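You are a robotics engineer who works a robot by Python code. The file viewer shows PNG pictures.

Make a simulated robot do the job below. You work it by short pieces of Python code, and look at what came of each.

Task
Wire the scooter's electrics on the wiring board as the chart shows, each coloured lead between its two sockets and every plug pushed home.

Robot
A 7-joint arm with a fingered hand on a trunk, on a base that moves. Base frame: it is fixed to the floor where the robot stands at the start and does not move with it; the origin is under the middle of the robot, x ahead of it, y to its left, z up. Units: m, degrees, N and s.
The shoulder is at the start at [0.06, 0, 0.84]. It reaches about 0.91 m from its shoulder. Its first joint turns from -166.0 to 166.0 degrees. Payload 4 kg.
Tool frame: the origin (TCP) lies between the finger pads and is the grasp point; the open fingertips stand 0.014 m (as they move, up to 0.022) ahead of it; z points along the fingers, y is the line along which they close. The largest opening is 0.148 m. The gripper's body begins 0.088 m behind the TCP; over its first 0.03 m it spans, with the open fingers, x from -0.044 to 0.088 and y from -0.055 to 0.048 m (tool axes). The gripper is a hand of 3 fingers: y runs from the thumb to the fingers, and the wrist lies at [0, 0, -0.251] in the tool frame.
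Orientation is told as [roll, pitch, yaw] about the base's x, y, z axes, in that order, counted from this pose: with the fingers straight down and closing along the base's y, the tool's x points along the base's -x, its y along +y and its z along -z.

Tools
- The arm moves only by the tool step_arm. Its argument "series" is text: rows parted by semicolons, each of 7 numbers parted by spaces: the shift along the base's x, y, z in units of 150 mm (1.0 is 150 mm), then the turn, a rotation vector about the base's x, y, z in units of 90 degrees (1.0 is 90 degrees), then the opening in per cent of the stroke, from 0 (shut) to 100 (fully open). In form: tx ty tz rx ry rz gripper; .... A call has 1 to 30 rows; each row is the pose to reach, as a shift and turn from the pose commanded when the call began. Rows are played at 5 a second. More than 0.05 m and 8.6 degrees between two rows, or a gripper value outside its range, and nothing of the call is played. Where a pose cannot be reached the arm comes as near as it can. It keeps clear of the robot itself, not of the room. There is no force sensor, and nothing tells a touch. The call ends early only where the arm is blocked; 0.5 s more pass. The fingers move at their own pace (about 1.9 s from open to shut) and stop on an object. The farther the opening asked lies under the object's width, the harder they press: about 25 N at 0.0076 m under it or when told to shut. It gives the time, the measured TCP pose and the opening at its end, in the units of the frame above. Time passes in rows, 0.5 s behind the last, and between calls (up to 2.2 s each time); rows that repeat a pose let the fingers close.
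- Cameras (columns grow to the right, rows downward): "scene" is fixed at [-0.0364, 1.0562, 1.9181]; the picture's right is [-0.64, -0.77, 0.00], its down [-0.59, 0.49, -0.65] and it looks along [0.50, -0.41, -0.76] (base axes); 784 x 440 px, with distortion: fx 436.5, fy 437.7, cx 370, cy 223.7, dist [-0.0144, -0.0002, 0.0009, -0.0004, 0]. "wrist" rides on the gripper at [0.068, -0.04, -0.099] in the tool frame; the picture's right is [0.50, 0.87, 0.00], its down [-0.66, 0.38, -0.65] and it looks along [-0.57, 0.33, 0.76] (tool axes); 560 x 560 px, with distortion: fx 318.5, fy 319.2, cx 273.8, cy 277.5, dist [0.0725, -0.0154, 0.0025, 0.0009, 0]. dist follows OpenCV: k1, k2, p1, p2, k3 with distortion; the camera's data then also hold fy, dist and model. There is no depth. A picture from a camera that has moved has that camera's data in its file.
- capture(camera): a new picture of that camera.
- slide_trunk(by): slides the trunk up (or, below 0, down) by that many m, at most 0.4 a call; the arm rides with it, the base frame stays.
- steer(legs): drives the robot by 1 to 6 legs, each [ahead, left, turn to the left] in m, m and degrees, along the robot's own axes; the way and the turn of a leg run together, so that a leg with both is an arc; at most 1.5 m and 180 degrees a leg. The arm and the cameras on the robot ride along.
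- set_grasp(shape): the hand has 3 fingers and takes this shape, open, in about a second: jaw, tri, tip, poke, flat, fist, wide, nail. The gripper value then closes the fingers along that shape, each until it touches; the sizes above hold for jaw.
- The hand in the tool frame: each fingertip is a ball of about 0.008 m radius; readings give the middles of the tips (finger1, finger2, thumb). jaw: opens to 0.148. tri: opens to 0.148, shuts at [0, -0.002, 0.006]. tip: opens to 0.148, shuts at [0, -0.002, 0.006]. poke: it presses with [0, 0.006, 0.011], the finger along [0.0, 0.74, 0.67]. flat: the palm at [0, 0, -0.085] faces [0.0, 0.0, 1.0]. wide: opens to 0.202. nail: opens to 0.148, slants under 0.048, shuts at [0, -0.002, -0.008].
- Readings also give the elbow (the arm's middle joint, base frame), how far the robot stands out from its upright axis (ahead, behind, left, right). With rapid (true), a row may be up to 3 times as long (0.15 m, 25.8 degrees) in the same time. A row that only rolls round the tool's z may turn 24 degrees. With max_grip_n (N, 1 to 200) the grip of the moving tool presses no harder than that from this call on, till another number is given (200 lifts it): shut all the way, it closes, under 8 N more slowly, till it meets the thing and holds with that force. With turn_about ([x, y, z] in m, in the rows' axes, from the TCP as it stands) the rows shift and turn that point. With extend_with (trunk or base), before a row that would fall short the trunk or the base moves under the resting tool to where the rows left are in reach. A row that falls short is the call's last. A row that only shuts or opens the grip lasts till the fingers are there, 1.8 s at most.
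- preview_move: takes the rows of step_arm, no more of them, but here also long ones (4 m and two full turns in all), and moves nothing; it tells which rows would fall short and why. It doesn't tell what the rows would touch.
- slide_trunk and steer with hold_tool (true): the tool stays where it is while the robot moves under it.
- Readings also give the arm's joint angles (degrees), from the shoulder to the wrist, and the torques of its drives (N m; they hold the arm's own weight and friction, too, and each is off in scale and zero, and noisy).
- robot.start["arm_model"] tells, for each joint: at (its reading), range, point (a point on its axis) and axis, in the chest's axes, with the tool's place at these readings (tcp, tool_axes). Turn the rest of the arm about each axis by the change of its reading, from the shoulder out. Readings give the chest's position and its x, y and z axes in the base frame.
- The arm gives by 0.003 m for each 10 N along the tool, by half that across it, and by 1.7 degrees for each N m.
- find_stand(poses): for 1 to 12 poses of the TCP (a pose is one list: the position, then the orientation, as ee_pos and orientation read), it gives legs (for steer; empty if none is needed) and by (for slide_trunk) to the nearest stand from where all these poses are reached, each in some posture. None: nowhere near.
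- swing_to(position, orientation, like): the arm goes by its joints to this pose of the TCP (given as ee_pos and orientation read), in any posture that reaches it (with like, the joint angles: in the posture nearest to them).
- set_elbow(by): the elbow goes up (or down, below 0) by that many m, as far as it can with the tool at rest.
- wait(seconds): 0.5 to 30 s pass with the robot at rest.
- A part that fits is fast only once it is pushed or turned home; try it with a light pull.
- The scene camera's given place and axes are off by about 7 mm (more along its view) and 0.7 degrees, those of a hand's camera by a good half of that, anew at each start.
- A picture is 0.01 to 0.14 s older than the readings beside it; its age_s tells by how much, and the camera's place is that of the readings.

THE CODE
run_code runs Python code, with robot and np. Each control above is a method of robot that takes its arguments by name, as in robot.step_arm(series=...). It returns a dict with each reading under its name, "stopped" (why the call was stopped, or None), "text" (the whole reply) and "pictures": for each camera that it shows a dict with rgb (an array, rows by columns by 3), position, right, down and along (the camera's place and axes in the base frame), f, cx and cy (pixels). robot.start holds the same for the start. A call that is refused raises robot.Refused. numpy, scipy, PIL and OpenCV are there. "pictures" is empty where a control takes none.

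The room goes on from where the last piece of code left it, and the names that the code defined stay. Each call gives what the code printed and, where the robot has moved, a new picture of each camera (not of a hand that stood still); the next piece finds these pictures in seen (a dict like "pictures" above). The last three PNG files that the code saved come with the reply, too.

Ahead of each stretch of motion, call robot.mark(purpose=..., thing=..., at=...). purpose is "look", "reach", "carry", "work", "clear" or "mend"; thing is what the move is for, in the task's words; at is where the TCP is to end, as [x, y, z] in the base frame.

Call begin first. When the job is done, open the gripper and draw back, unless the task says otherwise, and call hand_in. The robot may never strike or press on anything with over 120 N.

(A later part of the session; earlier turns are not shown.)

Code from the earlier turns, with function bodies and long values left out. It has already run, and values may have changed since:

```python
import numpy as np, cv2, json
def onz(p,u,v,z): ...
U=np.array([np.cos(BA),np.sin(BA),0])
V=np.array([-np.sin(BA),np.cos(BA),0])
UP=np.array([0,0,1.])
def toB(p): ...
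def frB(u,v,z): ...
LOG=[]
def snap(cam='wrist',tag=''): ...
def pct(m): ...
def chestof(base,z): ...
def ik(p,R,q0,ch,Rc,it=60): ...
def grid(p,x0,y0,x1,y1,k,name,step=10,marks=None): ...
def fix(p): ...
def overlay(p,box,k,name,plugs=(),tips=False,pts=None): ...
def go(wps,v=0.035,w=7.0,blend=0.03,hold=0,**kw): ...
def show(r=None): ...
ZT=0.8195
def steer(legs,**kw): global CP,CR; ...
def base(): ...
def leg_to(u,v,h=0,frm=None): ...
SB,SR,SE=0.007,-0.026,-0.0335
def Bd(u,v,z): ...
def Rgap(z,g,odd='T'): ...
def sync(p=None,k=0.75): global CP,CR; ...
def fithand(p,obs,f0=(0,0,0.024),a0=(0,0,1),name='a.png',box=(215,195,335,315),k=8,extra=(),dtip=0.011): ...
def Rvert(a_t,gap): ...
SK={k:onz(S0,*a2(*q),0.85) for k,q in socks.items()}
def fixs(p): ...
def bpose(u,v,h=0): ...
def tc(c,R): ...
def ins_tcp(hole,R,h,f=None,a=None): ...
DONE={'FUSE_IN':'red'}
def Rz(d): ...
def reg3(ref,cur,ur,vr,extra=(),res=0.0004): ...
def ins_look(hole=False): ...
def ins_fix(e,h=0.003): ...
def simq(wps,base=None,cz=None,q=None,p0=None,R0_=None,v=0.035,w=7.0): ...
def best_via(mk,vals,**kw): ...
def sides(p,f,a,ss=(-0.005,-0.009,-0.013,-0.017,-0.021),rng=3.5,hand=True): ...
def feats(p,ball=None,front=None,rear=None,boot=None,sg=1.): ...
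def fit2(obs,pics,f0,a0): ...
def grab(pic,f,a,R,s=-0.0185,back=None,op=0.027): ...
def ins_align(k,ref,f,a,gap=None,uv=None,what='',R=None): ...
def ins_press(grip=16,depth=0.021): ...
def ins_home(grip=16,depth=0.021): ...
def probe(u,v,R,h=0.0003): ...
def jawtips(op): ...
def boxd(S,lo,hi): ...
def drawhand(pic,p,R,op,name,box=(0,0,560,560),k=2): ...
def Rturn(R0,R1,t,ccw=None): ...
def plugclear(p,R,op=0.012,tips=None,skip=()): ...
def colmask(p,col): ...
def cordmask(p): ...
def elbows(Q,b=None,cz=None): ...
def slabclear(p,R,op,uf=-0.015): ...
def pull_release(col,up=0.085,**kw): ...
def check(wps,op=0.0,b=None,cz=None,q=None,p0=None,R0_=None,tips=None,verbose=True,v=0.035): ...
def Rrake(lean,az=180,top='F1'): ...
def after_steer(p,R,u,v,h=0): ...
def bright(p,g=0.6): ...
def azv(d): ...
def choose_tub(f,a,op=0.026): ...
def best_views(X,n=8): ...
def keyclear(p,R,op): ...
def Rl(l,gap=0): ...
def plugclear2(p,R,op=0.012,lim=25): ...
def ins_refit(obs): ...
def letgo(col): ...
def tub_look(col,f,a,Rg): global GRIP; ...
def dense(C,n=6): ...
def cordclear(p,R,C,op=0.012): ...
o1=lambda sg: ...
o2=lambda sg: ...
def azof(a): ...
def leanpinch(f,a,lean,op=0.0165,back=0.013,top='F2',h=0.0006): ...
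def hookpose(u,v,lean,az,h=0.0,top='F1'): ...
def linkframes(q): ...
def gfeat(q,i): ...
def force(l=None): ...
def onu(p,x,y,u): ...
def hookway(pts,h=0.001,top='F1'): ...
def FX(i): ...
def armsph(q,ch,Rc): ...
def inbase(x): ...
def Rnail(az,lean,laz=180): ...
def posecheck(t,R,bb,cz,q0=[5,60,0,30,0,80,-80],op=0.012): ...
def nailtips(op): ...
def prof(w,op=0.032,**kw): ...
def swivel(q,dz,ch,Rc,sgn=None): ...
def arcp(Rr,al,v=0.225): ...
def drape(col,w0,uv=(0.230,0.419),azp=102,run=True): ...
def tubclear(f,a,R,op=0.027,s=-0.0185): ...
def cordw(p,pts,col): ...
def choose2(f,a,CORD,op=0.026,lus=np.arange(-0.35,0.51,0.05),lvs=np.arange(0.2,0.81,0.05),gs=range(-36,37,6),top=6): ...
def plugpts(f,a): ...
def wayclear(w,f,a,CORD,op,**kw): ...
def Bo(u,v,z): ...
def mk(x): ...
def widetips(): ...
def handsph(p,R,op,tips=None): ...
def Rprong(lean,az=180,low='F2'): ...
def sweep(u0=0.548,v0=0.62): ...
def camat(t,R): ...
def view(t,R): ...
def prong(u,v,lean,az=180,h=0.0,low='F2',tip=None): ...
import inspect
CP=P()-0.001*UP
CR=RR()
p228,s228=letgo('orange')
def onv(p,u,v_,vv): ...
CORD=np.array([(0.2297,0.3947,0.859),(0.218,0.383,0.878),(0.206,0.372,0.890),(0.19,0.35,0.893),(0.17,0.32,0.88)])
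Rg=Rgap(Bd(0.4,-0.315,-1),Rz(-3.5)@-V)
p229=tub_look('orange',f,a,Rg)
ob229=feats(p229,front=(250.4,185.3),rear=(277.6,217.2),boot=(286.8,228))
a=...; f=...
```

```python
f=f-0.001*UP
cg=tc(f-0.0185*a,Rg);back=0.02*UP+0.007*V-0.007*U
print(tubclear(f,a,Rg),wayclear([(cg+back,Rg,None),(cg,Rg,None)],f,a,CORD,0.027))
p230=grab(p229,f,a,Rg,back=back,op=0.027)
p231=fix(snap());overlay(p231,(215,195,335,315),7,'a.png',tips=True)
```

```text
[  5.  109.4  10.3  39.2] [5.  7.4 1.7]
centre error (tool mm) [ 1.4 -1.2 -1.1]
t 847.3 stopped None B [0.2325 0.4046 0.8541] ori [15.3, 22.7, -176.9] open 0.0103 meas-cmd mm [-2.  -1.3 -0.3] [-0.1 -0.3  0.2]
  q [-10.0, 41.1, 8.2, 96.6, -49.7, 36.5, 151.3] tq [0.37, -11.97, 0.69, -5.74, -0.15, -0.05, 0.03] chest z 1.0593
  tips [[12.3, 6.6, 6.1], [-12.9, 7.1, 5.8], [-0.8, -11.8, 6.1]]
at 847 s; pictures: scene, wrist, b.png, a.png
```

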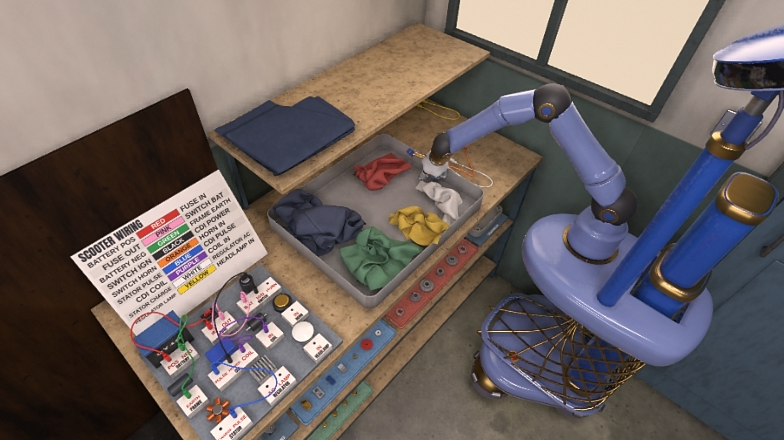

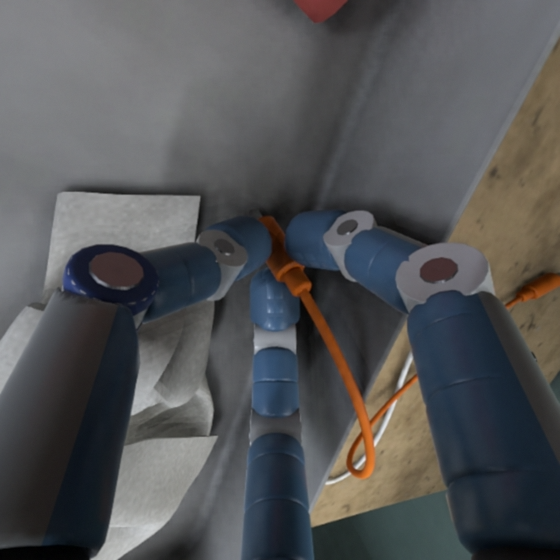

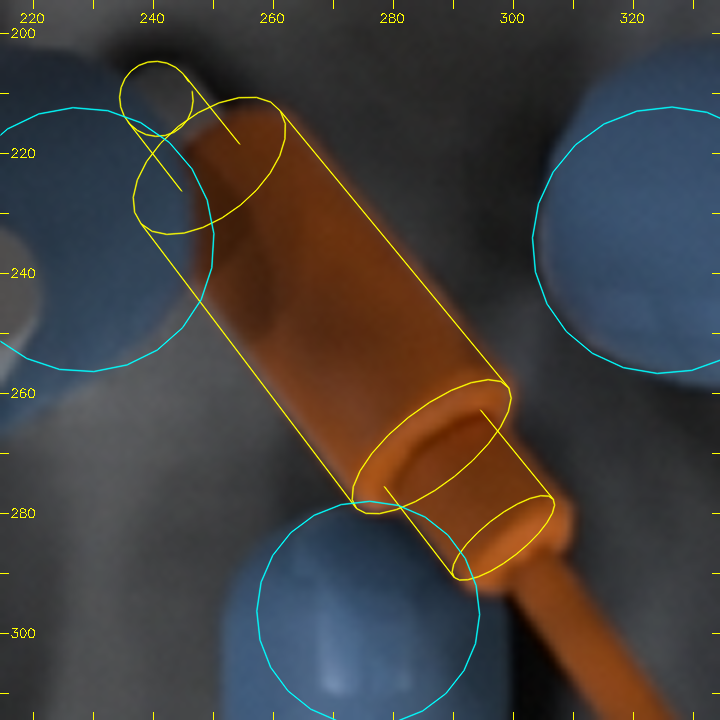

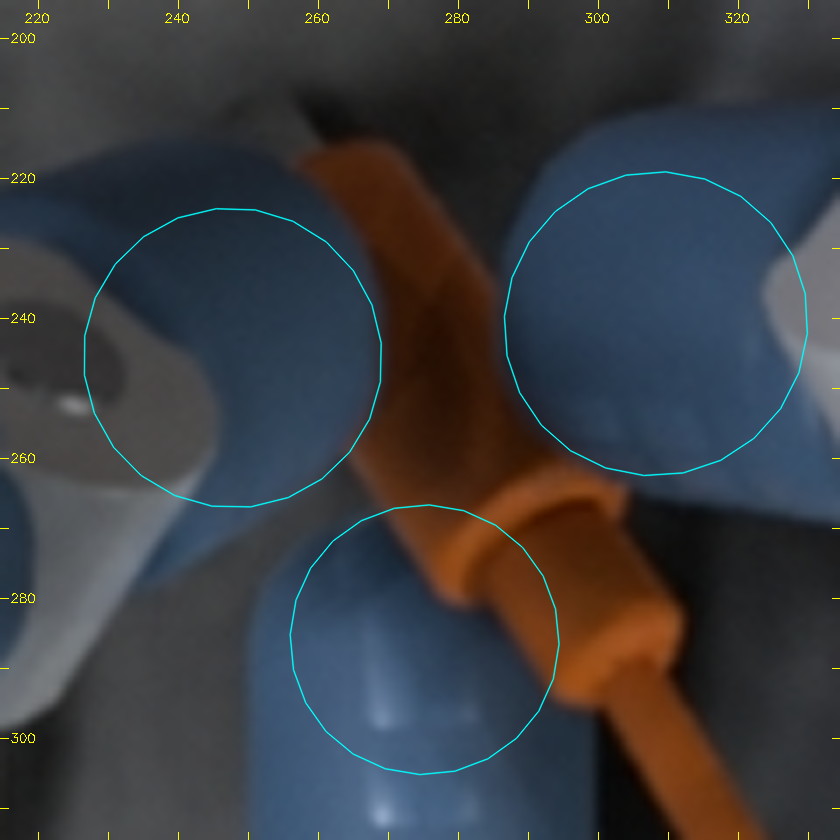

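```python
print(toB(onz(p231,540,287,ZT+0.006)))
sync(p231);Rt=Rgap(Bd(.2,-.3,-1),-V)
w=[(CP+0.055*UP+0.008*V-0.012*U,None,None),(frB(0.2,0.38,0.955),Rturn(CR,Rt,0.3),None),(frB(0.18,0.31,1.02),Rturn(CR,Rt,0.6),None),(frB(0.15,0.21,1.14),Rt,None),(frB(0.11,0.18,1.255),Rt,None),(frB(-0.01,0.25,1.27),Rt,None)]
Q,e,m=check(w,0.011);print(Q[::4].round(0))
```

```text
[0.2482 0.1507 0.8255]
rows 21 ik err 0.0001 q end [ 25. -12.  16.  88. -11.  90.  82.] travel 315 max|q| [ 26.  41.  18.  98.  50.  90. 151.] min q4 70.0 
  clear mm {'shelf': (37, 7, 3), 'tubR': (10, 0, 1), 'bench': (27, 0, 2)}
[[-10.  41.   8.  97. -50.  36. 151.]
 [ -4.  30.  14.  98. -41.  46. 138.]
 [ 11.  19.  18.  96. -29.  56. 113.]
 [ 21.  14.  17.  84. -21.  71.  92.]
 [ 25.   9.  16.  70. -17.  88.  81.]
 [ 25. -10.  16.  87. -12.  89.  82.]]
at 847 s; pictures: none, as the robot has not moved
```

```python
robot.mark(purpose='carry',thing='orange lead to HORN IN socket',at=list(map(float,SK['HORN_IN']+0.03*UP)))
go(w,v=0.033,blend=0.025);show()
p232=fix(snap());overlay(p232,(215,195,335,315),7,'a.png',tips=True)
```

```text
t 852.4 stopped None B [-0.0099  0.2515  1.2708] ori [16.3, 11.3, -173.7] open 0.0114 meas-cmd mm [-0.1  1.5  0.8] [ 0.1  0.  -0.1]
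  q [23.9, -12.4, 15.5, 88.4, -11.3, 90.1, 82.1] tq [0.13, -3.0, -0.79, -6.78, -0.13, -0.45, -0.01] chest z 1.0591
  tips [[11.5, 5.7, 4.1], [-12.4, 6.8, 4.2], [0.4, -9.2, 4.8]]
at 853 s; pictures: scene, wrist, a.png
```

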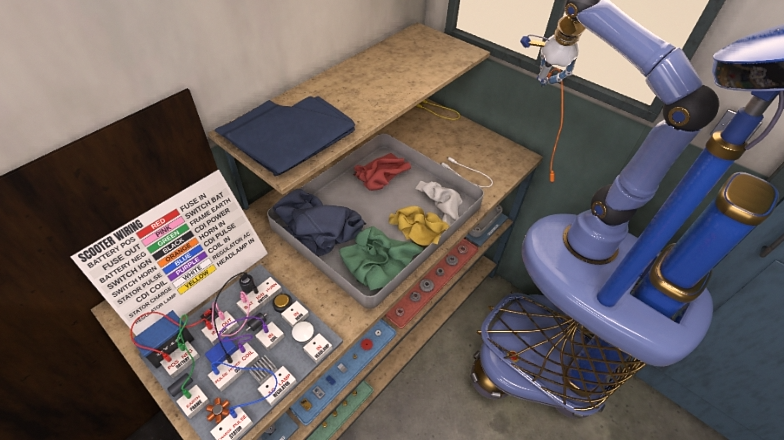

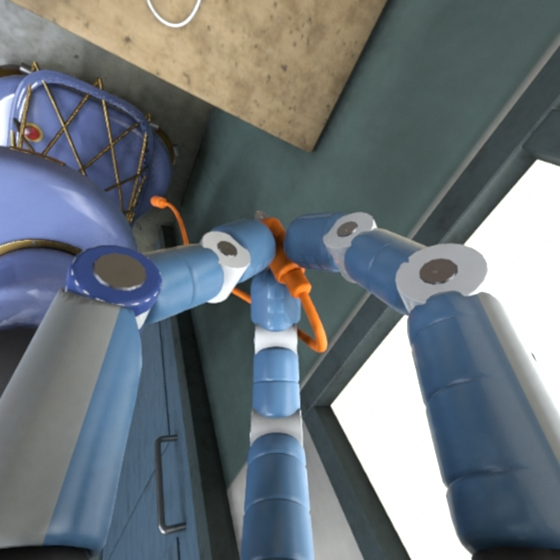

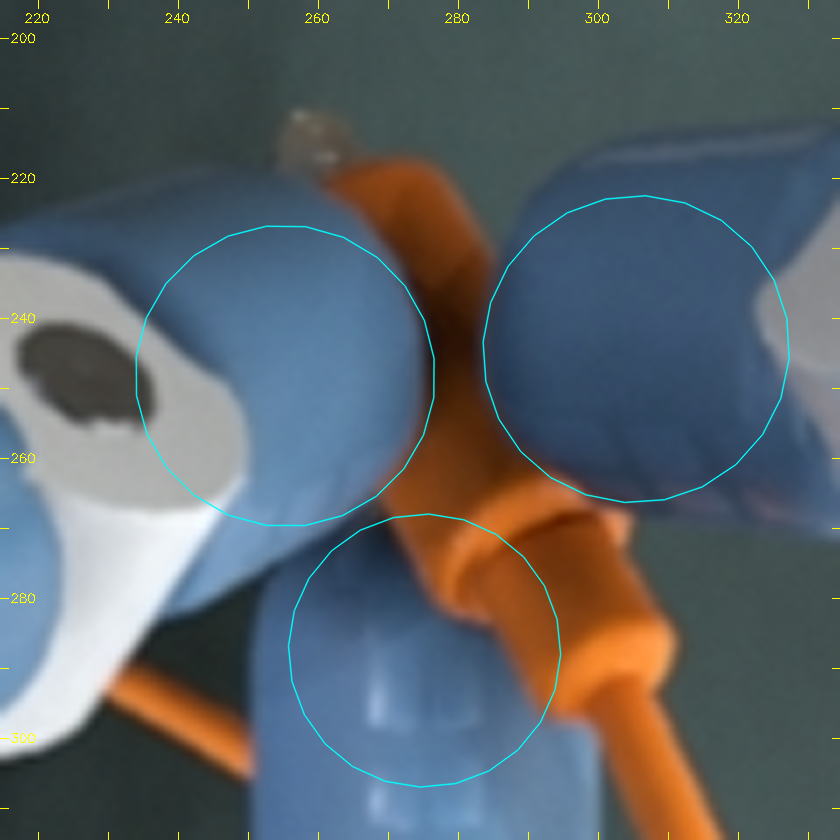

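```python
fh,ah=fithand(p232,[(SB,259.5,215.5,1),(0.,267.5,228,2),(SR,291,273,1),(SE,301.5,290,1),('w',SR,31.5,1.5)],(0,0,0.024),(0,-0.5,0.85),dtip=0.012)
k='HORN_IN'
for gap in (-180,-160,-142,-120,-100):
    R=Rvert(ah,gap);t=ins_tcp(SK[k],R,-0.0095,fh,ah)
    o=[]
    for b in [(-0.485,1.19),(-0.485,1.1),(-0.45,1.1)]:
        ch,Rc=chestof(bpose(*b),1.059);q,e,pts=ik(t,R,[0,40,0,80,0,50,60],ch,Rc,it=100);o.append((q.round(0).tolist(),round(e,4)))
    print(gap,'wrist',toB(t-0.251*R[:,2]).round(3),plugclear2(t,R,0.03),keyclear(t,R,0.03),o)
print(DONE)
```

```text
res [ 0.   0.1 -0.9 -0.6  0.9  0.9 -0.9 -0.5  0.  -0.5  0.1  0.4  0.1] sd mm [0.4 0.4 0.6] deg [1.3 0.7]
f [ 0.4 -5.1 23.4] a [ 0.03  -0.475  0.879] theta 28.4 tips along [-21.8 -22.9 -14.4] dist [11.8 12.2 12.4]
-180 wrist [0.286 1.087 1.104] {} 64 [([8.0, 83.0, -19.0, 5.0, 16.0, 115.0, 170.0], np.float64(0.043)), ([-0.0, 82.0, -20.0, 8.0, 20.0, 115.0, 172.0], np.float64(0.0454)), ([-4.0, 77.0, -30.0, 20.0, 28.0, 111.0, 172.0], np.float64(0.0252))]
-160 wrist [0.282 1.131 1.104] {} 62 [([4.0, 84.0, -21.0, 4.0, 10.0, 114.0, 152.0], np.float64(0.0359)), ([-3.0, 83.0, -19.0, 7.0, 11.0, 115.0, 160.0], np.float64(0.0356)), ([-6.0, 78.0, -21.0, 17.0, 13.0, 111.0, 159.0], np.float64(0.0131))]
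-142 wrist [0.265 1.167 1.104] {} 52 [([1.0, 84.0, -22.0, 4.0, 4.0, 112.0, 136.0], np.float64(0.0213)), ([-7.0, 83.0, -20.0, 6.0, 5.0, 113.0, 143.0], np.float64(0.0247)), ([-11.0, 74.0, -23.0, 26.0, 6.0, 105.0, 142.0], np.float64(0.0))]
-120 wrist [0.231 1.201 1.104] {} 54 [([-6.0, 73.0, -23.0, 29.0, -2.0, 95.0, 117.0], np.float64(0.0001)), ([-11.0, 80.0, -21.0, 13.0, -1.0, 106.0, 124.0], np.float64(0.0007)), ([-18.0, 63.0, -23.0, 49.0, -2.0, 88.0, 125.0], np.float64(0.0))]
-100 wrist [0.191 1.218 1.104] {'COIL_IN': (4, 5)} 74 [([-13.0, 60.0, -22.0, 56.0, -9.0, 73.0, 103.0], np.float64(0.0001)), ([-19.0, 63.0, -21.0, 50.0, -8.0, 80.0, 110.0], np.float64(0.0)), ([-23.0, 55.0, -22.0, 66.0, -9.0, 73.0, 112.0], np.float64(0.0))]
{'FUSE_IN': 'red', 'BAT_POS': 'red', 'EARTH': 'green', 'BAT_NEG': 'green', 'CDI_PULSE': 'blue', 'ST_PULSE': 'blue', 'SW_BAT': 'pink', 'FUSE_OUT': 'pink', 'CDI_POWER': 'black', 'SW_IGN': 'black', 'CDI_COIL': 'purple', 'COIL_IN': 'purple'}
at 853 s; pictures: a.png
```

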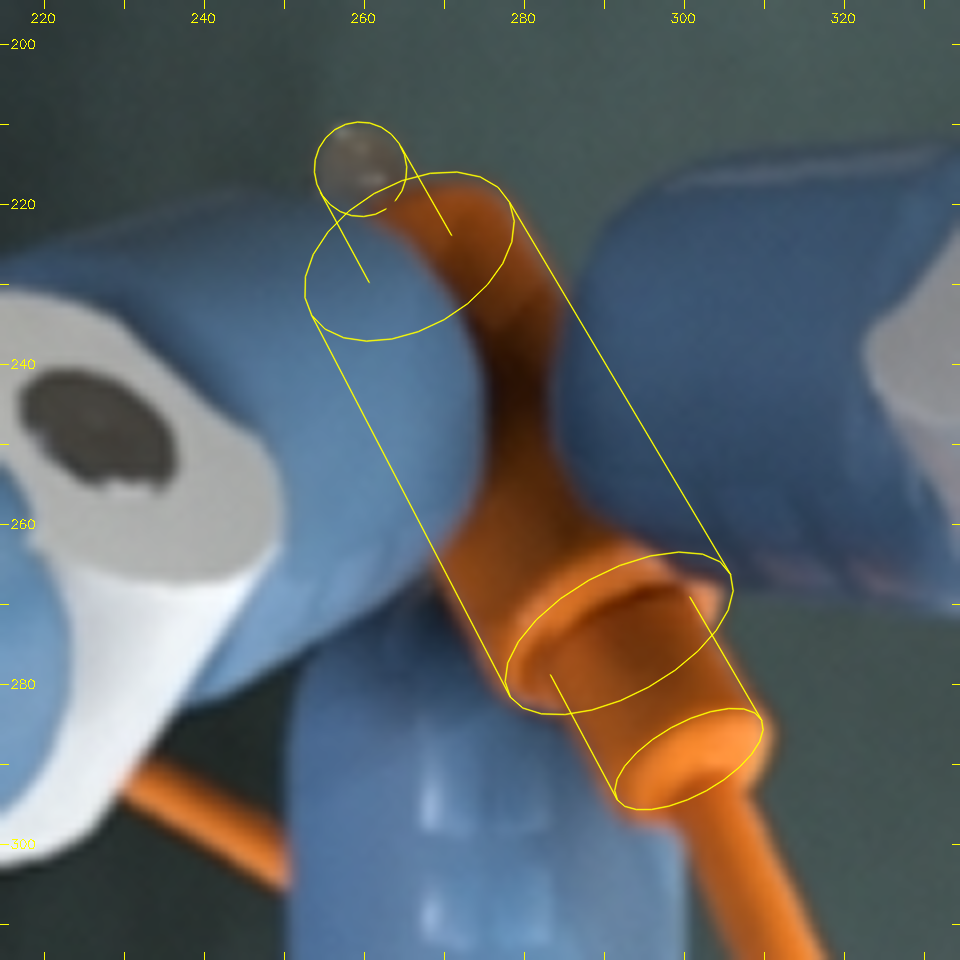

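```python
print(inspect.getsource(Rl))
last=None
for i,l in enumerate(LOG):
    if l['time_s']>480 and toB(l['ee_pos'])[2]<0.76:
        key=tuple(np.round(np.array(l['joint angles'])/6))
        if key!=last: print(i,l['time_s'],toB(l['ee_pos']).round(3),np.round(l['joint angles']),toB(l['robot x, y, heading'][:2]+[0]).round(3),l['chest position'][2],l['opening'])
        last=key
for b in [(-0.46,1.23),(-0.44,1.23),(-0.48,1.2)]:
    ch,Rc=chestof(bpose(*b),1.059);print(b)
    R=Rvert(ah,-120);t=ins_tcp(SK['HORN_IN'],R,-0.0095,fh,ah);q,e,pts=ik(t,R,[0,40,0,80,0,50,60],ch,Rc,it=100);print('  horn',q.round(0),round(e,4))
    R=Rl(29);t=frB(-0.02,1.03,0.70);q,e,pts=ik(t,R,q,ch,Rc,it=100);print('  hang',q.round(0),round(e,4),toB(t-0.251*R[:,2]).round(3))
    for gap in (-60,-30,0):
        R=Rvert(ah,gap);t=ins_tcp(SK['SW_HORN'],R,-0.0095,fh,ah);q,e,pts=ik(t,R,[0,40,0,80,0,50,60],ch,Rc,it=100);print('  sw',gap,q.round(0),round(e,4),plugclear2(t,R,0.026),keyclear(t,R,0.026))
```

```text
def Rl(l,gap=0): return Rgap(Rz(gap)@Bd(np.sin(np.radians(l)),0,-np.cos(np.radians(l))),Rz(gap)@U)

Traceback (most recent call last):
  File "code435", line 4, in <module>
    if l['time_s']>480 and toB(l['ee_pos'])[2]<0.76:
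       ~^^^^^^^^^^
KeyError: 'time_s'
at 853 s; pictures: none, as the robot has not moved
```

```python
last=None
for i,l in enumerate(LOG):
    if l.get('time_s',0)>480 and 'ee_pos' in l and toB(l['ee_pos'])[2]<0.76:
        key=tuple(np.round(np.array(l['joint angles'])/6))
        if key!=last: print(i,l['time_s'],toB(l['ee_pos']).round(3),np.round(l['joint angles']),toB(list(l['robot x, y, heading'][:2])+[0]).round(3),l['chest position'][2],l['opening'])
        last=key
for b in [(-0.46,1.23),(-0.44,1.23),(-0.48,1.2)]:
    ch,Rc=chestof(bpose(*b),1.059);print(b)
    R=Rvert(ah,-120);t=ins_tcp(SK['HORN_IN'],R,-0.0095,fh,ah);q,e,pts=ik(t,R,[0,40,0,80,0,50,60],ch,Rc,it=100);print('  horn',q.round(0),round(e,4))
    R=Rl(29);t=frB(-0.02,1.03,0.70);q,e,pts=ik(t,R,q,ch,Rc,it=100);print('  hang',q.round(0),round(e,4),toB(t-0.251*R[:,2]).round(3))
    for gap in (-60,-30,0):
        R=Rvert(ah,gap);t=ins_tcp(SK['SW_HORN'],R,-0.0095,fh,ah);q,e,pts=ik(t,R,[0,40,0,80,0,50,60],ch,Rc,it=100);print('  sw',gap,q.round(0),round(e,4),plugclear2(t,R,0.026),keyclear(t,R,0.026))
```

```text
528 604.6 [-0.069  1.262  0.757] [-54.  45. -36. 143. -23. -28.  56.] [-0.488  1.172  0.   ] 1.0584 0.0293
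531 606.0 [-0.037  1.245  0.715] [-46.  54. -32. 136. -25. -31.  55.] [-0.488  1.172  0.   ] 1.0584 0.0293
533 607.7 [-0.015  1.242  0.685] [-45.  62. -32. 131. -20. -36.  54.] [-0.488  1.172  0.   ] 1.0584 0.0293
678 771.0 [-0.05   1.175  0.727] [  32.   52.   32.  135. -151.   35.  134.] [-0.53   1.183  0.   ] 1.0595 0.0326
680 772.7 [-0.024  1.177  0.695] [  32.   60.   33.  128. -150.   37.  138.] [-0.53   1.183  0.   ] 1.06 0.0326
(-0.46, 1.23)
  horn [ -7.  64. -24.  48.  -3.  84. 114.] 0.0001
  hang [ -3.  66. -43. 128. -52. -57.  41.] 0.0 [-0.142  1.03   0.92 ]
  sw -60 [ -4.  61. -14.  53. -15.  54.  66.] 0.0 {'SW_BAT': (23, 24), 'SW_IGN': (3, 12)} 7
  sw -30 [  5.  51.  -4.  72. -18.  34.  37.] 0.0 {'SW_IGN': (9, 5)} 11
  sw 0 [ 23.  50.  16.  75. -15.  29.  -4.] 0.0 {'SW_IGN': (0, -7)} 16
(-0.44, 1.23)
  horn [ -9.  60. -25.  58.  -4.  79. 115.] 0.0
  hang [ -5.  68. -46. 131. -51. -63.  41.] 0.0 [-0.142  1.03   0.92 ]
  sw -60 [ -5.  56. -15.  62. -16.  50.  68.] 0.0001 {'SW_BAT': (23, 24), 'SW_IGN': (3, 12)} 7
  sw -30 [  4.  47.  -5.  78. -18.  30.  38.] 0.0 {'SW_IGN': (9, 5)} 11
  sw 0 [ 24.  47.  17.  81. -15.  26.  -3.] 0.0 {'SW_IGN': (0, -7)} 16
(-0.48, 1.2)
  horn [ -7.  71. -23.  34.  -2.  92. 116.] 0.0002
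  hang [ -9.  65. -43. 128. -49. -55.  45.] 0.0 [-0.142  1.03   0.92 ]
  sw -60 [ -5.  66. -14.  41. -15.  61.  67.] 0.0001 {'SW_BAT': (23, 24), 'SW_IGN': (3, 12)} 7
  sw -30 [  2.  54.  -4.  65. -18.  38.  39.] 0.0002 {'SW_IGN': (9, 5)} 11
  sw 0 [ 18.  52.  15.  70. -15.  31.  -0.] 0.0 {'SW_IGN': (0, -7)} 16
at 853 s; pictures: none, as the robot has not moved
```

```python
steer([leg_to(-0.455,1.21)]);show();print(base())
p233=fix(snap());s233=fixs(snap('scene'))
grid(s233,110,250,370,440,5,'b.png',step=10)
```

```text
t 861.0 stopped None B [-0.0712  1.1214  1.2708] ori [16.1, 11.2, -173.4] open 0.0114 meas-cmd mm [-0.9  1.7  1. ] [ 0.2  0.1 -0. ]
  q [23.9, -12.1, 15.4, 88.2, -11.2, 90.2, 82.1] tq [0.21, -3.25, -0.57, -7.08, -0.06, -0.3, -0.04] chest z 1.059
  tips [[11.5, 5.7, 4.1], [-12.4, 6.8, 4.2], [-0.5, -9.6, 4.7]]
[-0.4518  1.2111  0.4   ]
at 861 s; pictures: scene, wrist, b.png
```

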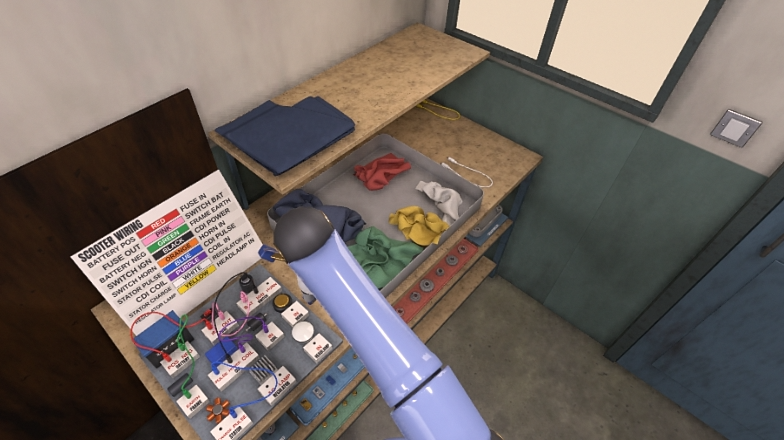

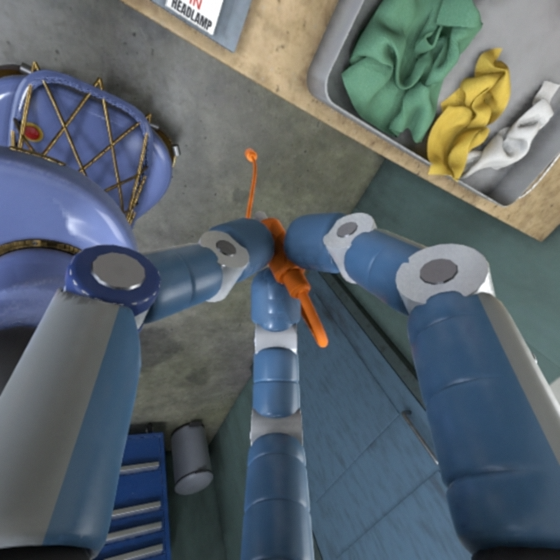

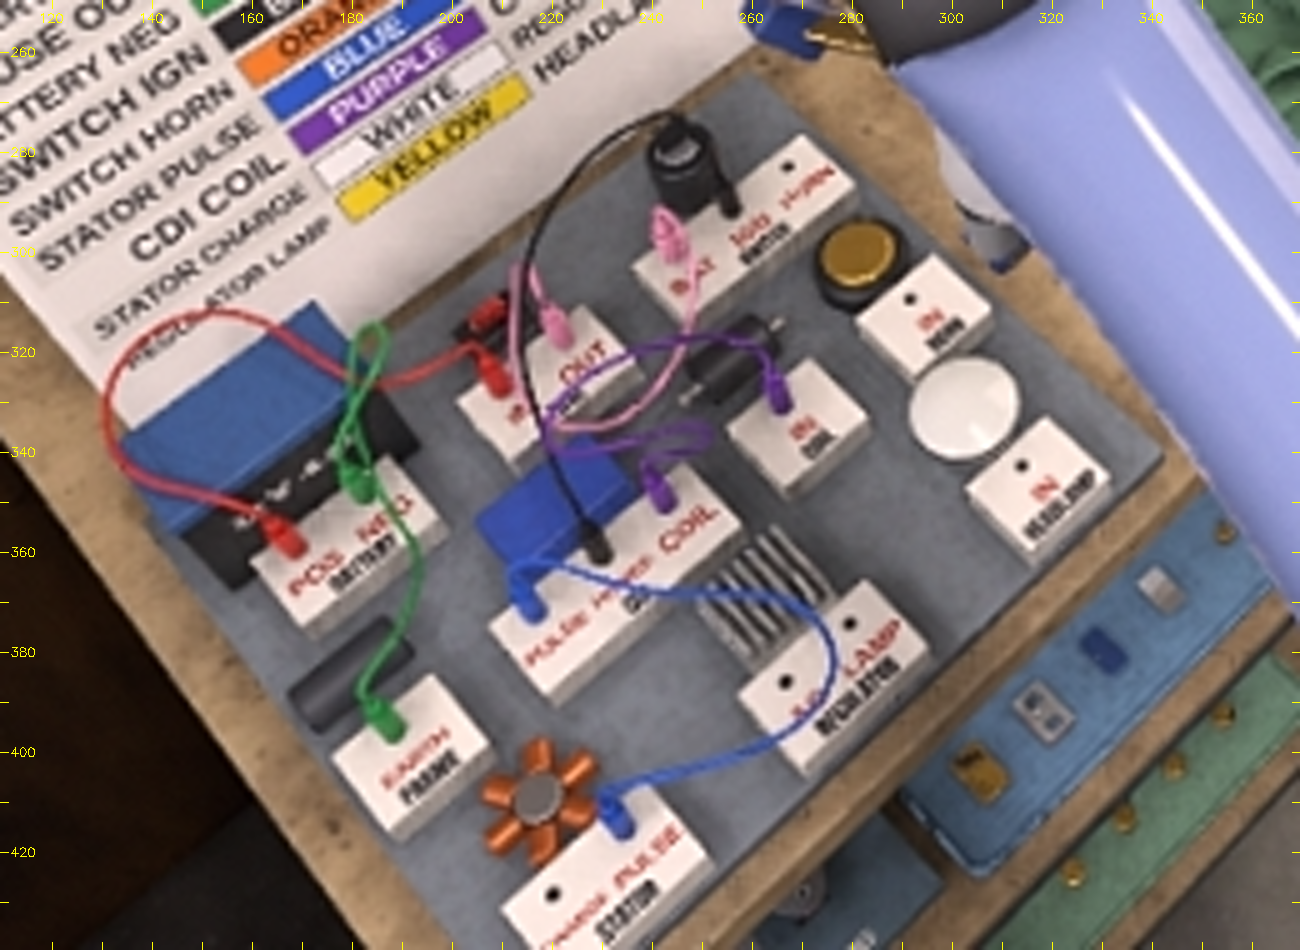

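```python
k='HORN_IN';Ri=Rvert(ah,-120);ph=ins_tcp(SK[k],Ri,0.025,fh,ah)
w=[(frB(-0.07,1.085,1.15),Rturn(CR,Ri,0.3),None),(frB(-0.04,1.065,1.03),Rturn(CR,Ri,0.6),None),(frB(0.02,1.062,0.972),Rturn(CR,Ri,0.85),None),(frB(0.10,1.08,0.945),Ri,None),(ph,Ri,None)]
Q,e,m=check(w,0.011);print(Q[::4].round(0),toB(ph))
go(w,v=0.03,blend=0.02,hold=2);show()
p234=fix(snap());overlay(p234,(205,165,345,315),6,'a.png',plugs=[(p234['P']+p234['R']@fh,p234['R']@ah)],pts=[SK[k]])
```

```text
rows 17 ik err 0.0 q end [  8.  59.  15.  51. -35.  91. 129.] travel 308 max|q| [ 27.  59.  18. 112.  35.  91. 131.] min q4 51.0 
  clear mm {}
[[ 24. -12.  15.  88. -11.  90.  82.]
 [ 26. -10.  15. 103. -15.  79.  90.]
 [ 26.   4.  18. 112. -24.  67. 110.]
 [ 18.  32.  17.  92. -33.  74. 129.]
 [  9.  56.  15.  55. -35.  89. 129.]] [0.1641 1.1016 0.9173]
t 867.8 stopped None B [0.162  1.1037 0.9172] ori [28.2, -1.7, 155.3] open 0.0118 meas-cmd mm [-2.3  1.8 -0.1] [ 0.2 -0.1 -0.2]
  q [6.4, 58.2, 13.2, 51.3, -33.4, 90.2, 129.1] tq [0.55, -14.71, 1.07, -6.57, -0.28, 0.32, 0.03] chest z 1.0592
  tips [[11.5, 5.7, 4.1], [-11.2, 6.3, 5.0], [-0.5, -9.6, 4.7]]
at 868 s; pictures: scene, wrist, a.png
```

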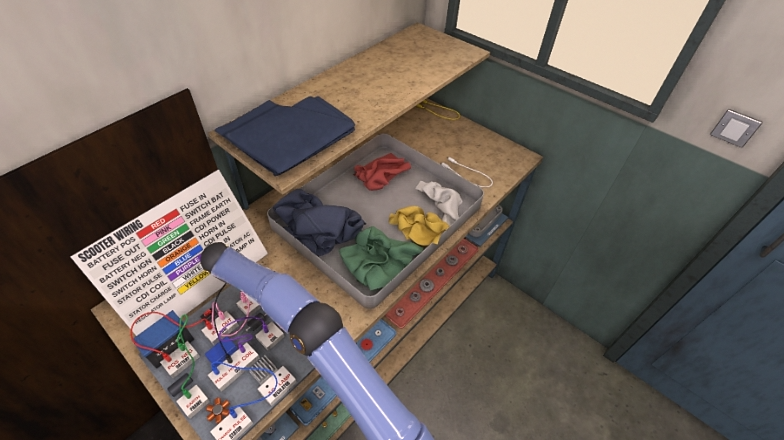

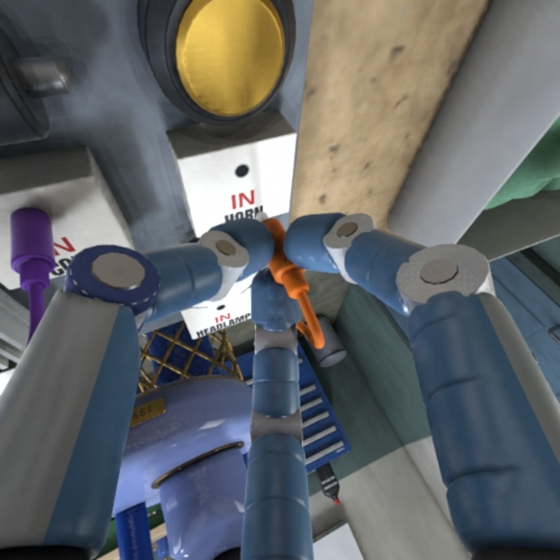

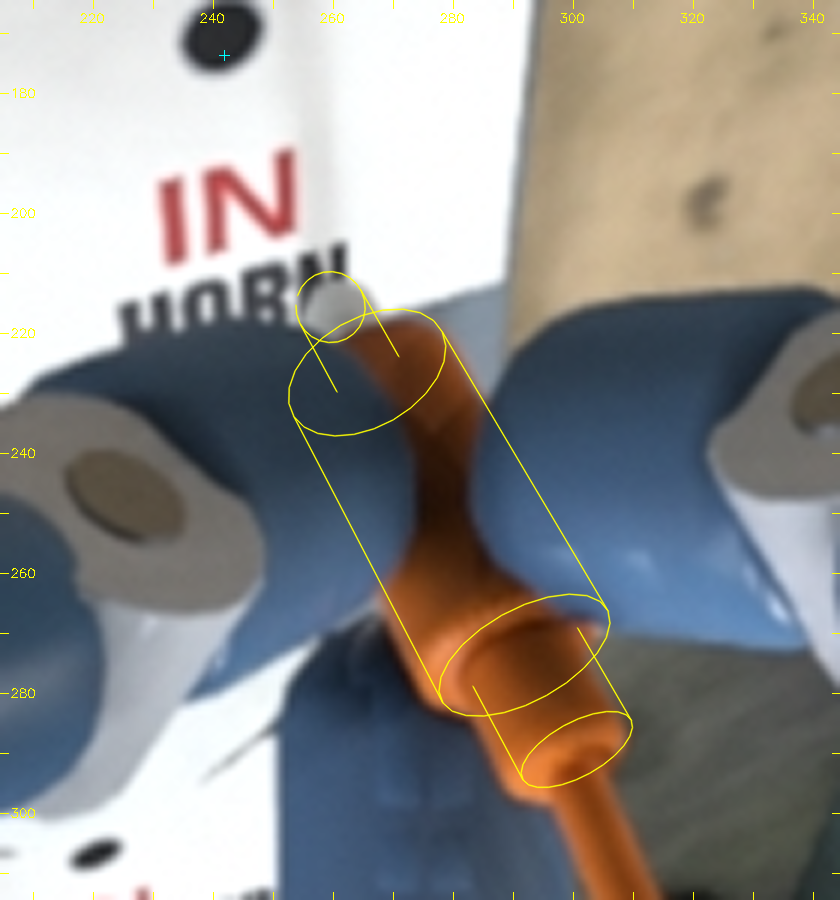

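```python
fh,ah=fithand(p234,[(SB,260.3,216.6,1),(0.,267.3,228.3,2),(SR,289.5,274,1),(SE,299,291,1),('w',SR,31.5,1.5)],fh,ah,dtip=0.012,name='c.png')
ins_align('HORN_IN',p234,fh,ah,gap=-120,what='orange plug into HORN IN socket')
```

```text
res [ 0.1  0.  -0.6 -0.3  0.8  0.8 -0.6 -0.6  0.3 -0.2 -0.   0.2 -0.3] sd mm [0.4 0.4 0.6] deg [1.2 0.7]
f [ 0.6 -5.1 22.4] a [ 0.023 -0.432  0.902] theta 25.6 tips along [-20.9 -20.9 -14. ] dist [11.5 11.6 11.8]
hole corr 1.0
hole [0.1622 1.0961 0.8598] was [0.1604 1.0961 0.8598]
  hole seen [1.  0.2 0. ] corr 0.99
tip-hole mm [ 0.9 -1.1  5.2] axis [-0.003 -0.002 -1.   ]
t 869.6 stopped None B [0.1673 1.1002 0.8965] ori [25.7, -1.4, 155.7] open 0.0118 meas-cmd mm [1.2 1.7 0.1] [ 0.1  0.  -0.3]
  q [7.8, 58.4, 13.6, 53.9, -32.5, 85.7, 129.1] tq [0.39, -14.34, 1.29, -6.76, -0.21, 0.39, 0.01] chest z 1.0592
  tips [[11.5, 5.7, 4.1], [-11.3, 6.9, 4.5], [-0.5, -9.6, 4.7]]
at 870 s; pictures: scene, wrist, c.png, a.png
```

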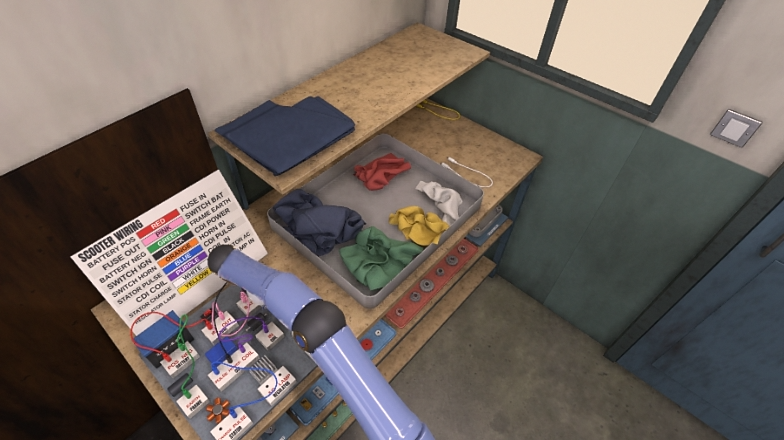

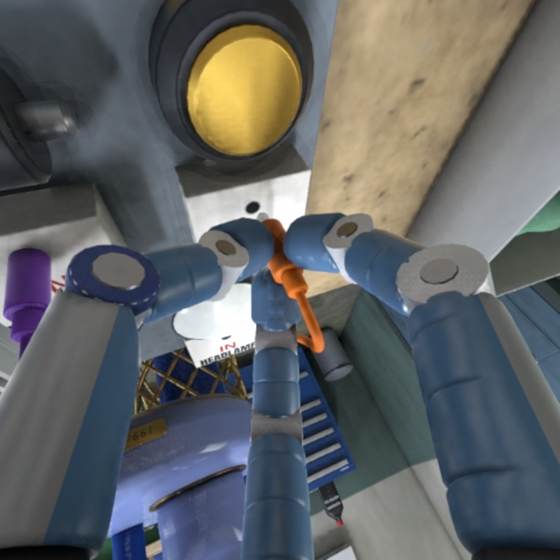

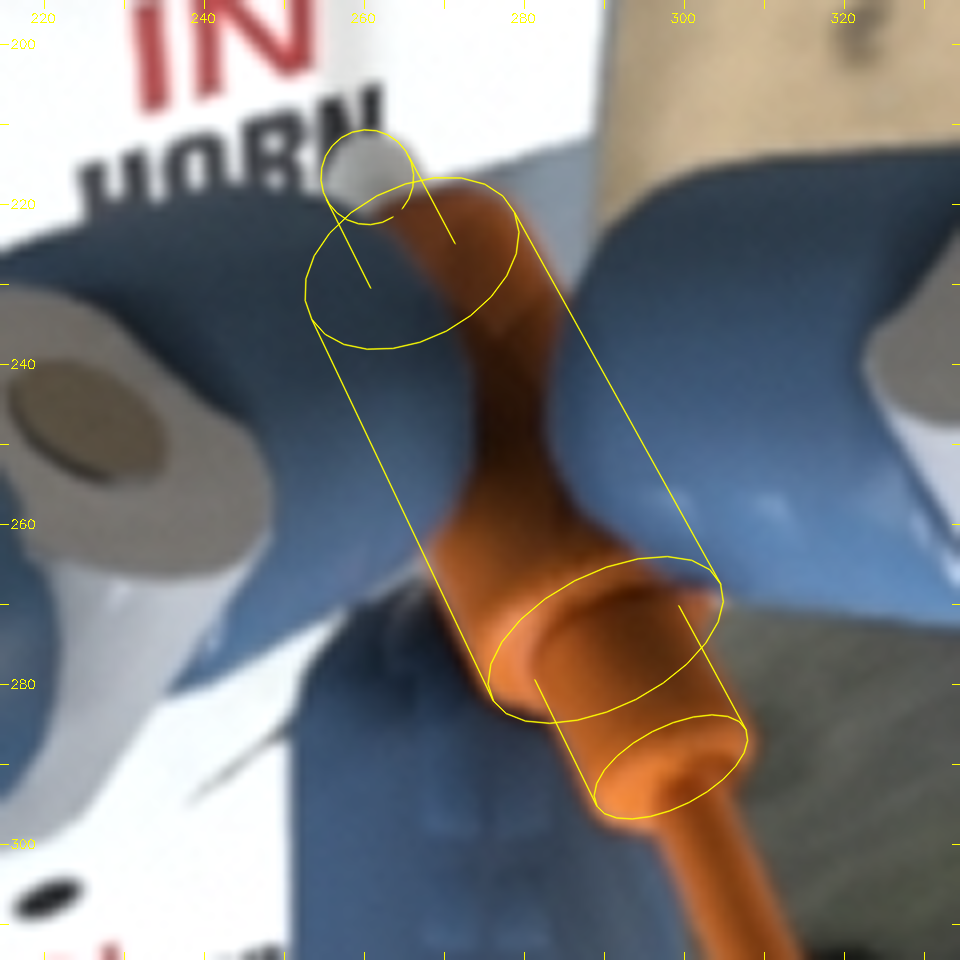

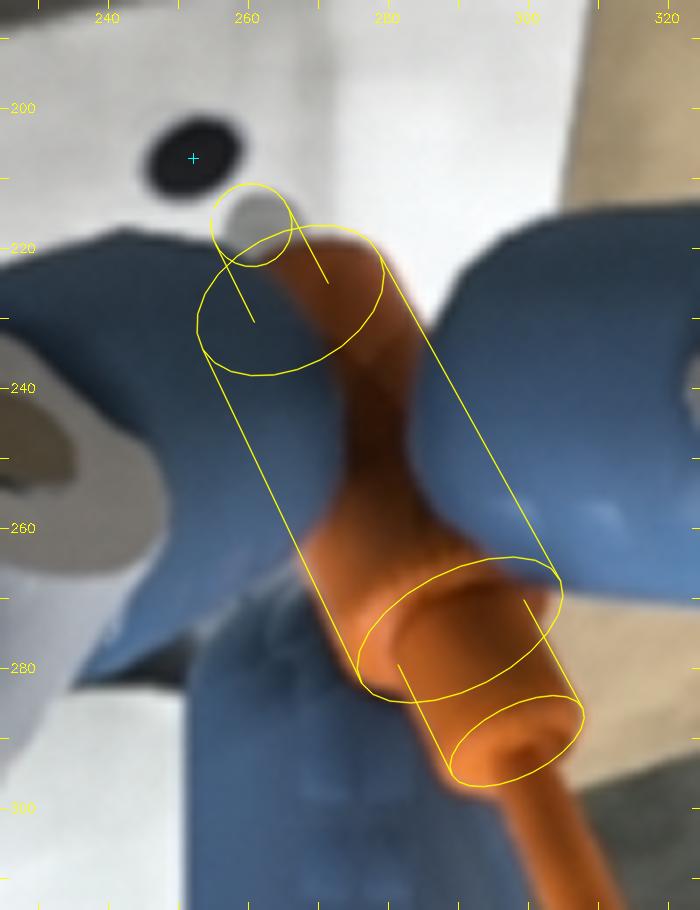

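```python
t=ins_refit([(SB,262.3,217.4,0.8),(0.,268.3,228.6,2),(SR,288.6,274.3,1),(SE,298,291.3,1),('w',SR,31.5,1.5)])
if t<7: print(ins_press())
```

```text
res [-0.1 -0.  -0.4 -0.1  1.   0.8 -0.9 -0.6  0.3 -0.2  0.   0.2 -0.2] sd mm [0.4 0.3 0.6] deg [1.  0.7]
f [ 0.5 -4.4 22.6] a [ 0.023 -0.396  0.918] theta 23.4 tips along [-20.7 -21.4 -14.4] dist [11.6 11.8 11.9]
tip-hole [ 0.3 -2.   5.3] tilt 2.5 [-0.023 -0.036 -0.999]
  reg [-0.9 -0.6  0.6] score 0.72 TCP [0.1639 1.1015 0.8881]
tip-hole mm [-1.6 -0.1 -3.4] axis [-0.023 -0.036 -0.999]
half in, F 2.0 shift [-0.6 -0.9  0. ]
t 872.6 stopped None B [0.1652 1.1041 0.8777] ori [26.0, -1.1, 155.8] open 0.0126 meas-cmd mm [-0.9  3.3  7.6] [-0.3 -0.1 -0.2]
  q [7.3, 59.8, 12.9, 54.8, -32.6, 83.6, 130.3] tq [0.06, -8.13, 2.21, -1.97, 0.91, -1.36, 0.01] chest z 1.0602
  tips [[10.0, 8.7, 3.7], [-10.9, 7.3, 3.7], [0.1, -5.8, 3.0]]
  reg [-1.2 -0.9  0.5] score 0.56 TCP [0.1648 1.1024 0.8782]
tip-hole mm [ -0.6   0.7 -13.3] axis [-0.021 -0.042 -0.999]
pressed, F 12.5
True
at 873 s; pictures: scene, wrist, c.png, b.png, a.png
```

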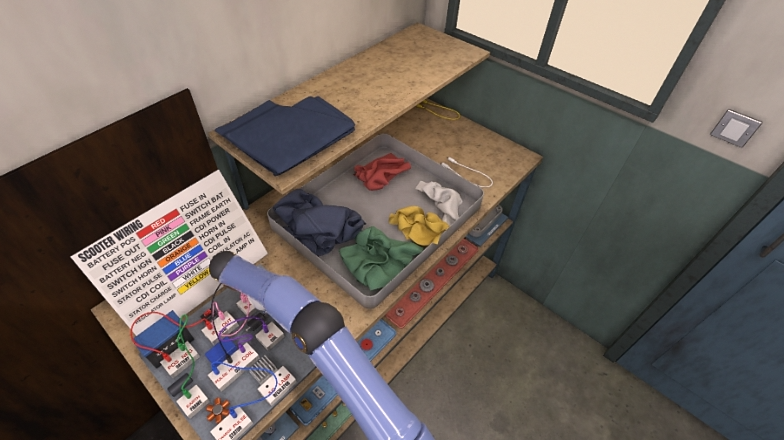

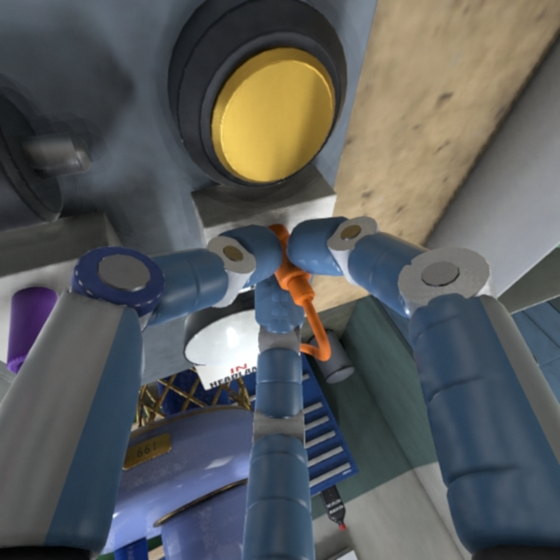

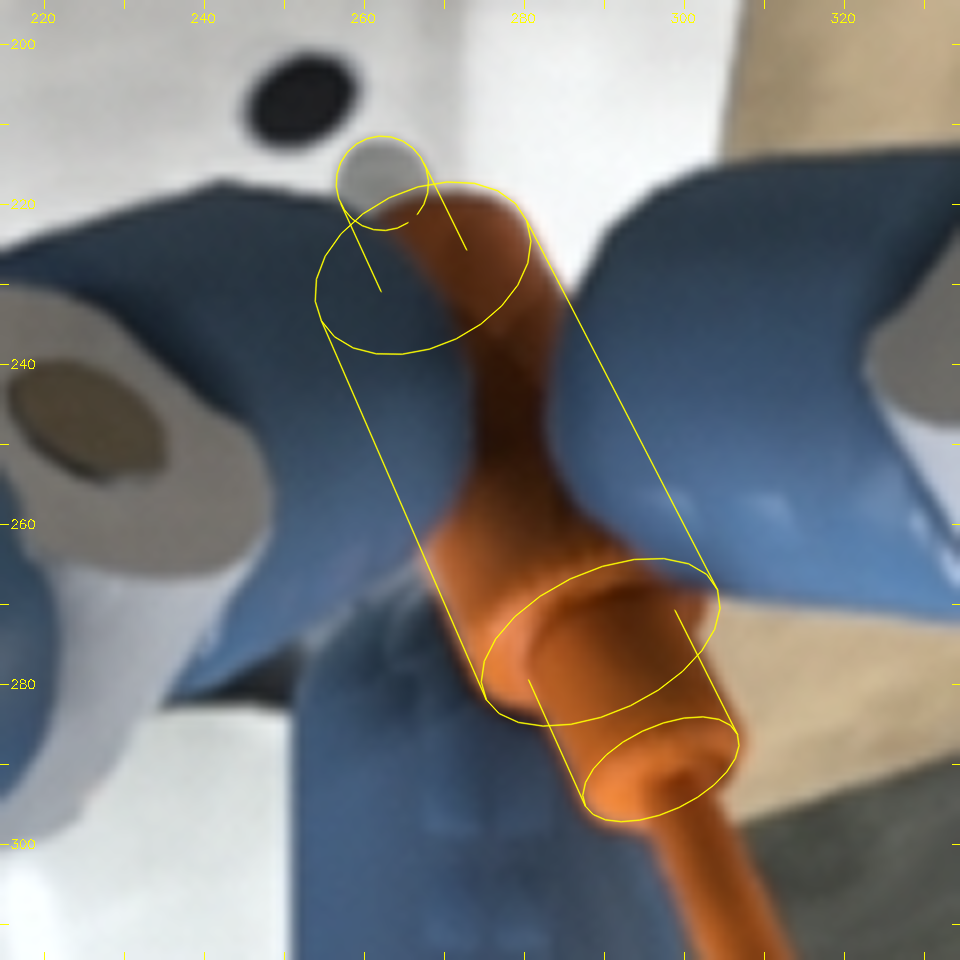

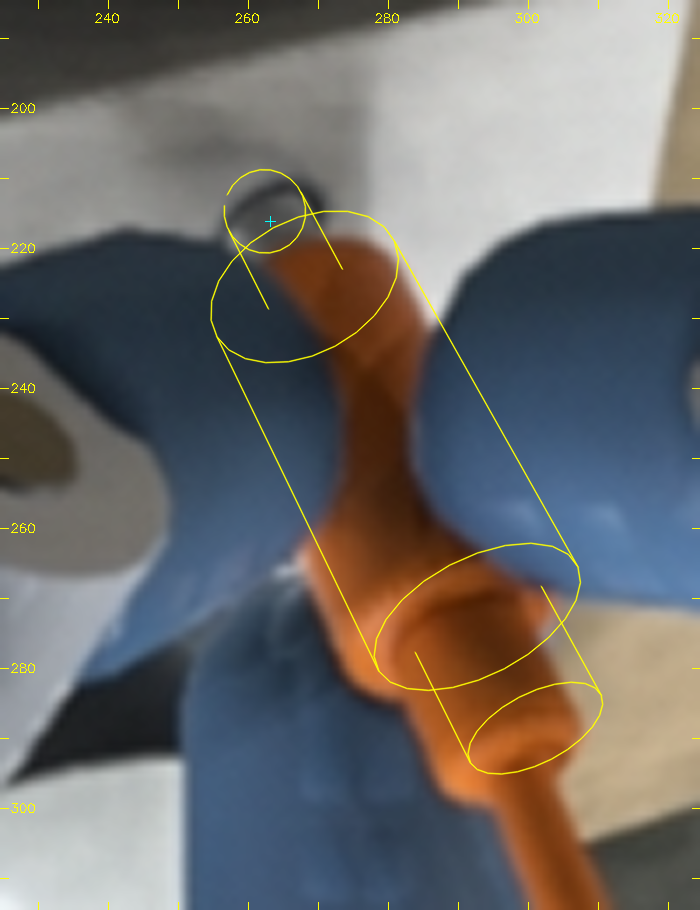

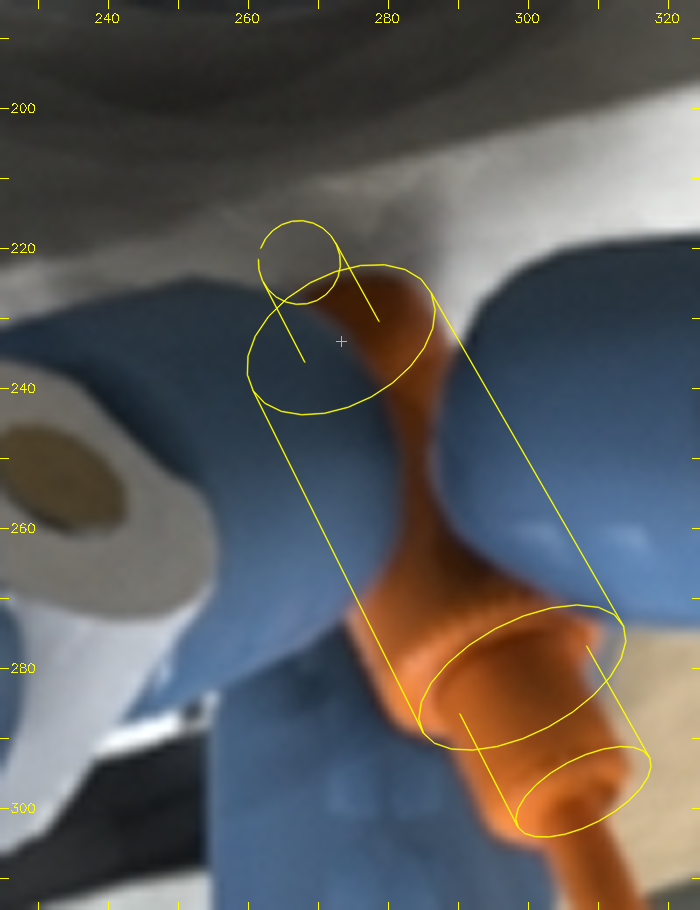

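```python
p235=pull_release('orange',op=0.028,up=0.07)
s235=fixs(snap('scene'))
```

```text
t 873.7 stopped None B [0.1648 1.1021 0.8793] ori [25.7, -1.5, 155.8] open 0.0115 meas-cmd mm [-0.5  2.4 -1.3] [ 0.1  0.1 -0.2]
  q [7.5, 59.2, 12.9, 55.2, -32.2, 83.7, 130.0] tq [0.27, -16.26, 1.49, -7.24, -0.31, 0.38, 0.01] chest z 1.0585
  tips [[10.6, 6.8, 5.1], [-9.8, 6.8, 3.7], [0.0, -8.1, 4.1]]
  reg [-0.5  0.1  0.3] score 0.64 TCP [0.1646 1.1021 0.8805]
tip-hole mm [ -0.9   0.6 -11.1] axis [-0.024 -0.035 -0.999]
pull, F -3.1
rise mm 2.2
t 875.9 stopped None B [0.1818 1.1286 0.9444] ori [25.7, -1.4, 155.8] open 0.0289 meas-cmd mm [-0.3  3.4  2. ] [ 0.1  0.  -0.2]
  q [4.5, 60.5, 15.1, 41.1, -33.0, 96.2, 126.9] tq [0.06, -14.4, 0.81, -6.68, -0.24, 0.4, 0.0] chest z 1.0581
  tips [[18.8, 10.6, 6.1], [-18.9, 11.0, 6.1], [-0.6, -23.0, 6.2]]
at 876 s; pictures: scene, wrist, c.png, a.png
```

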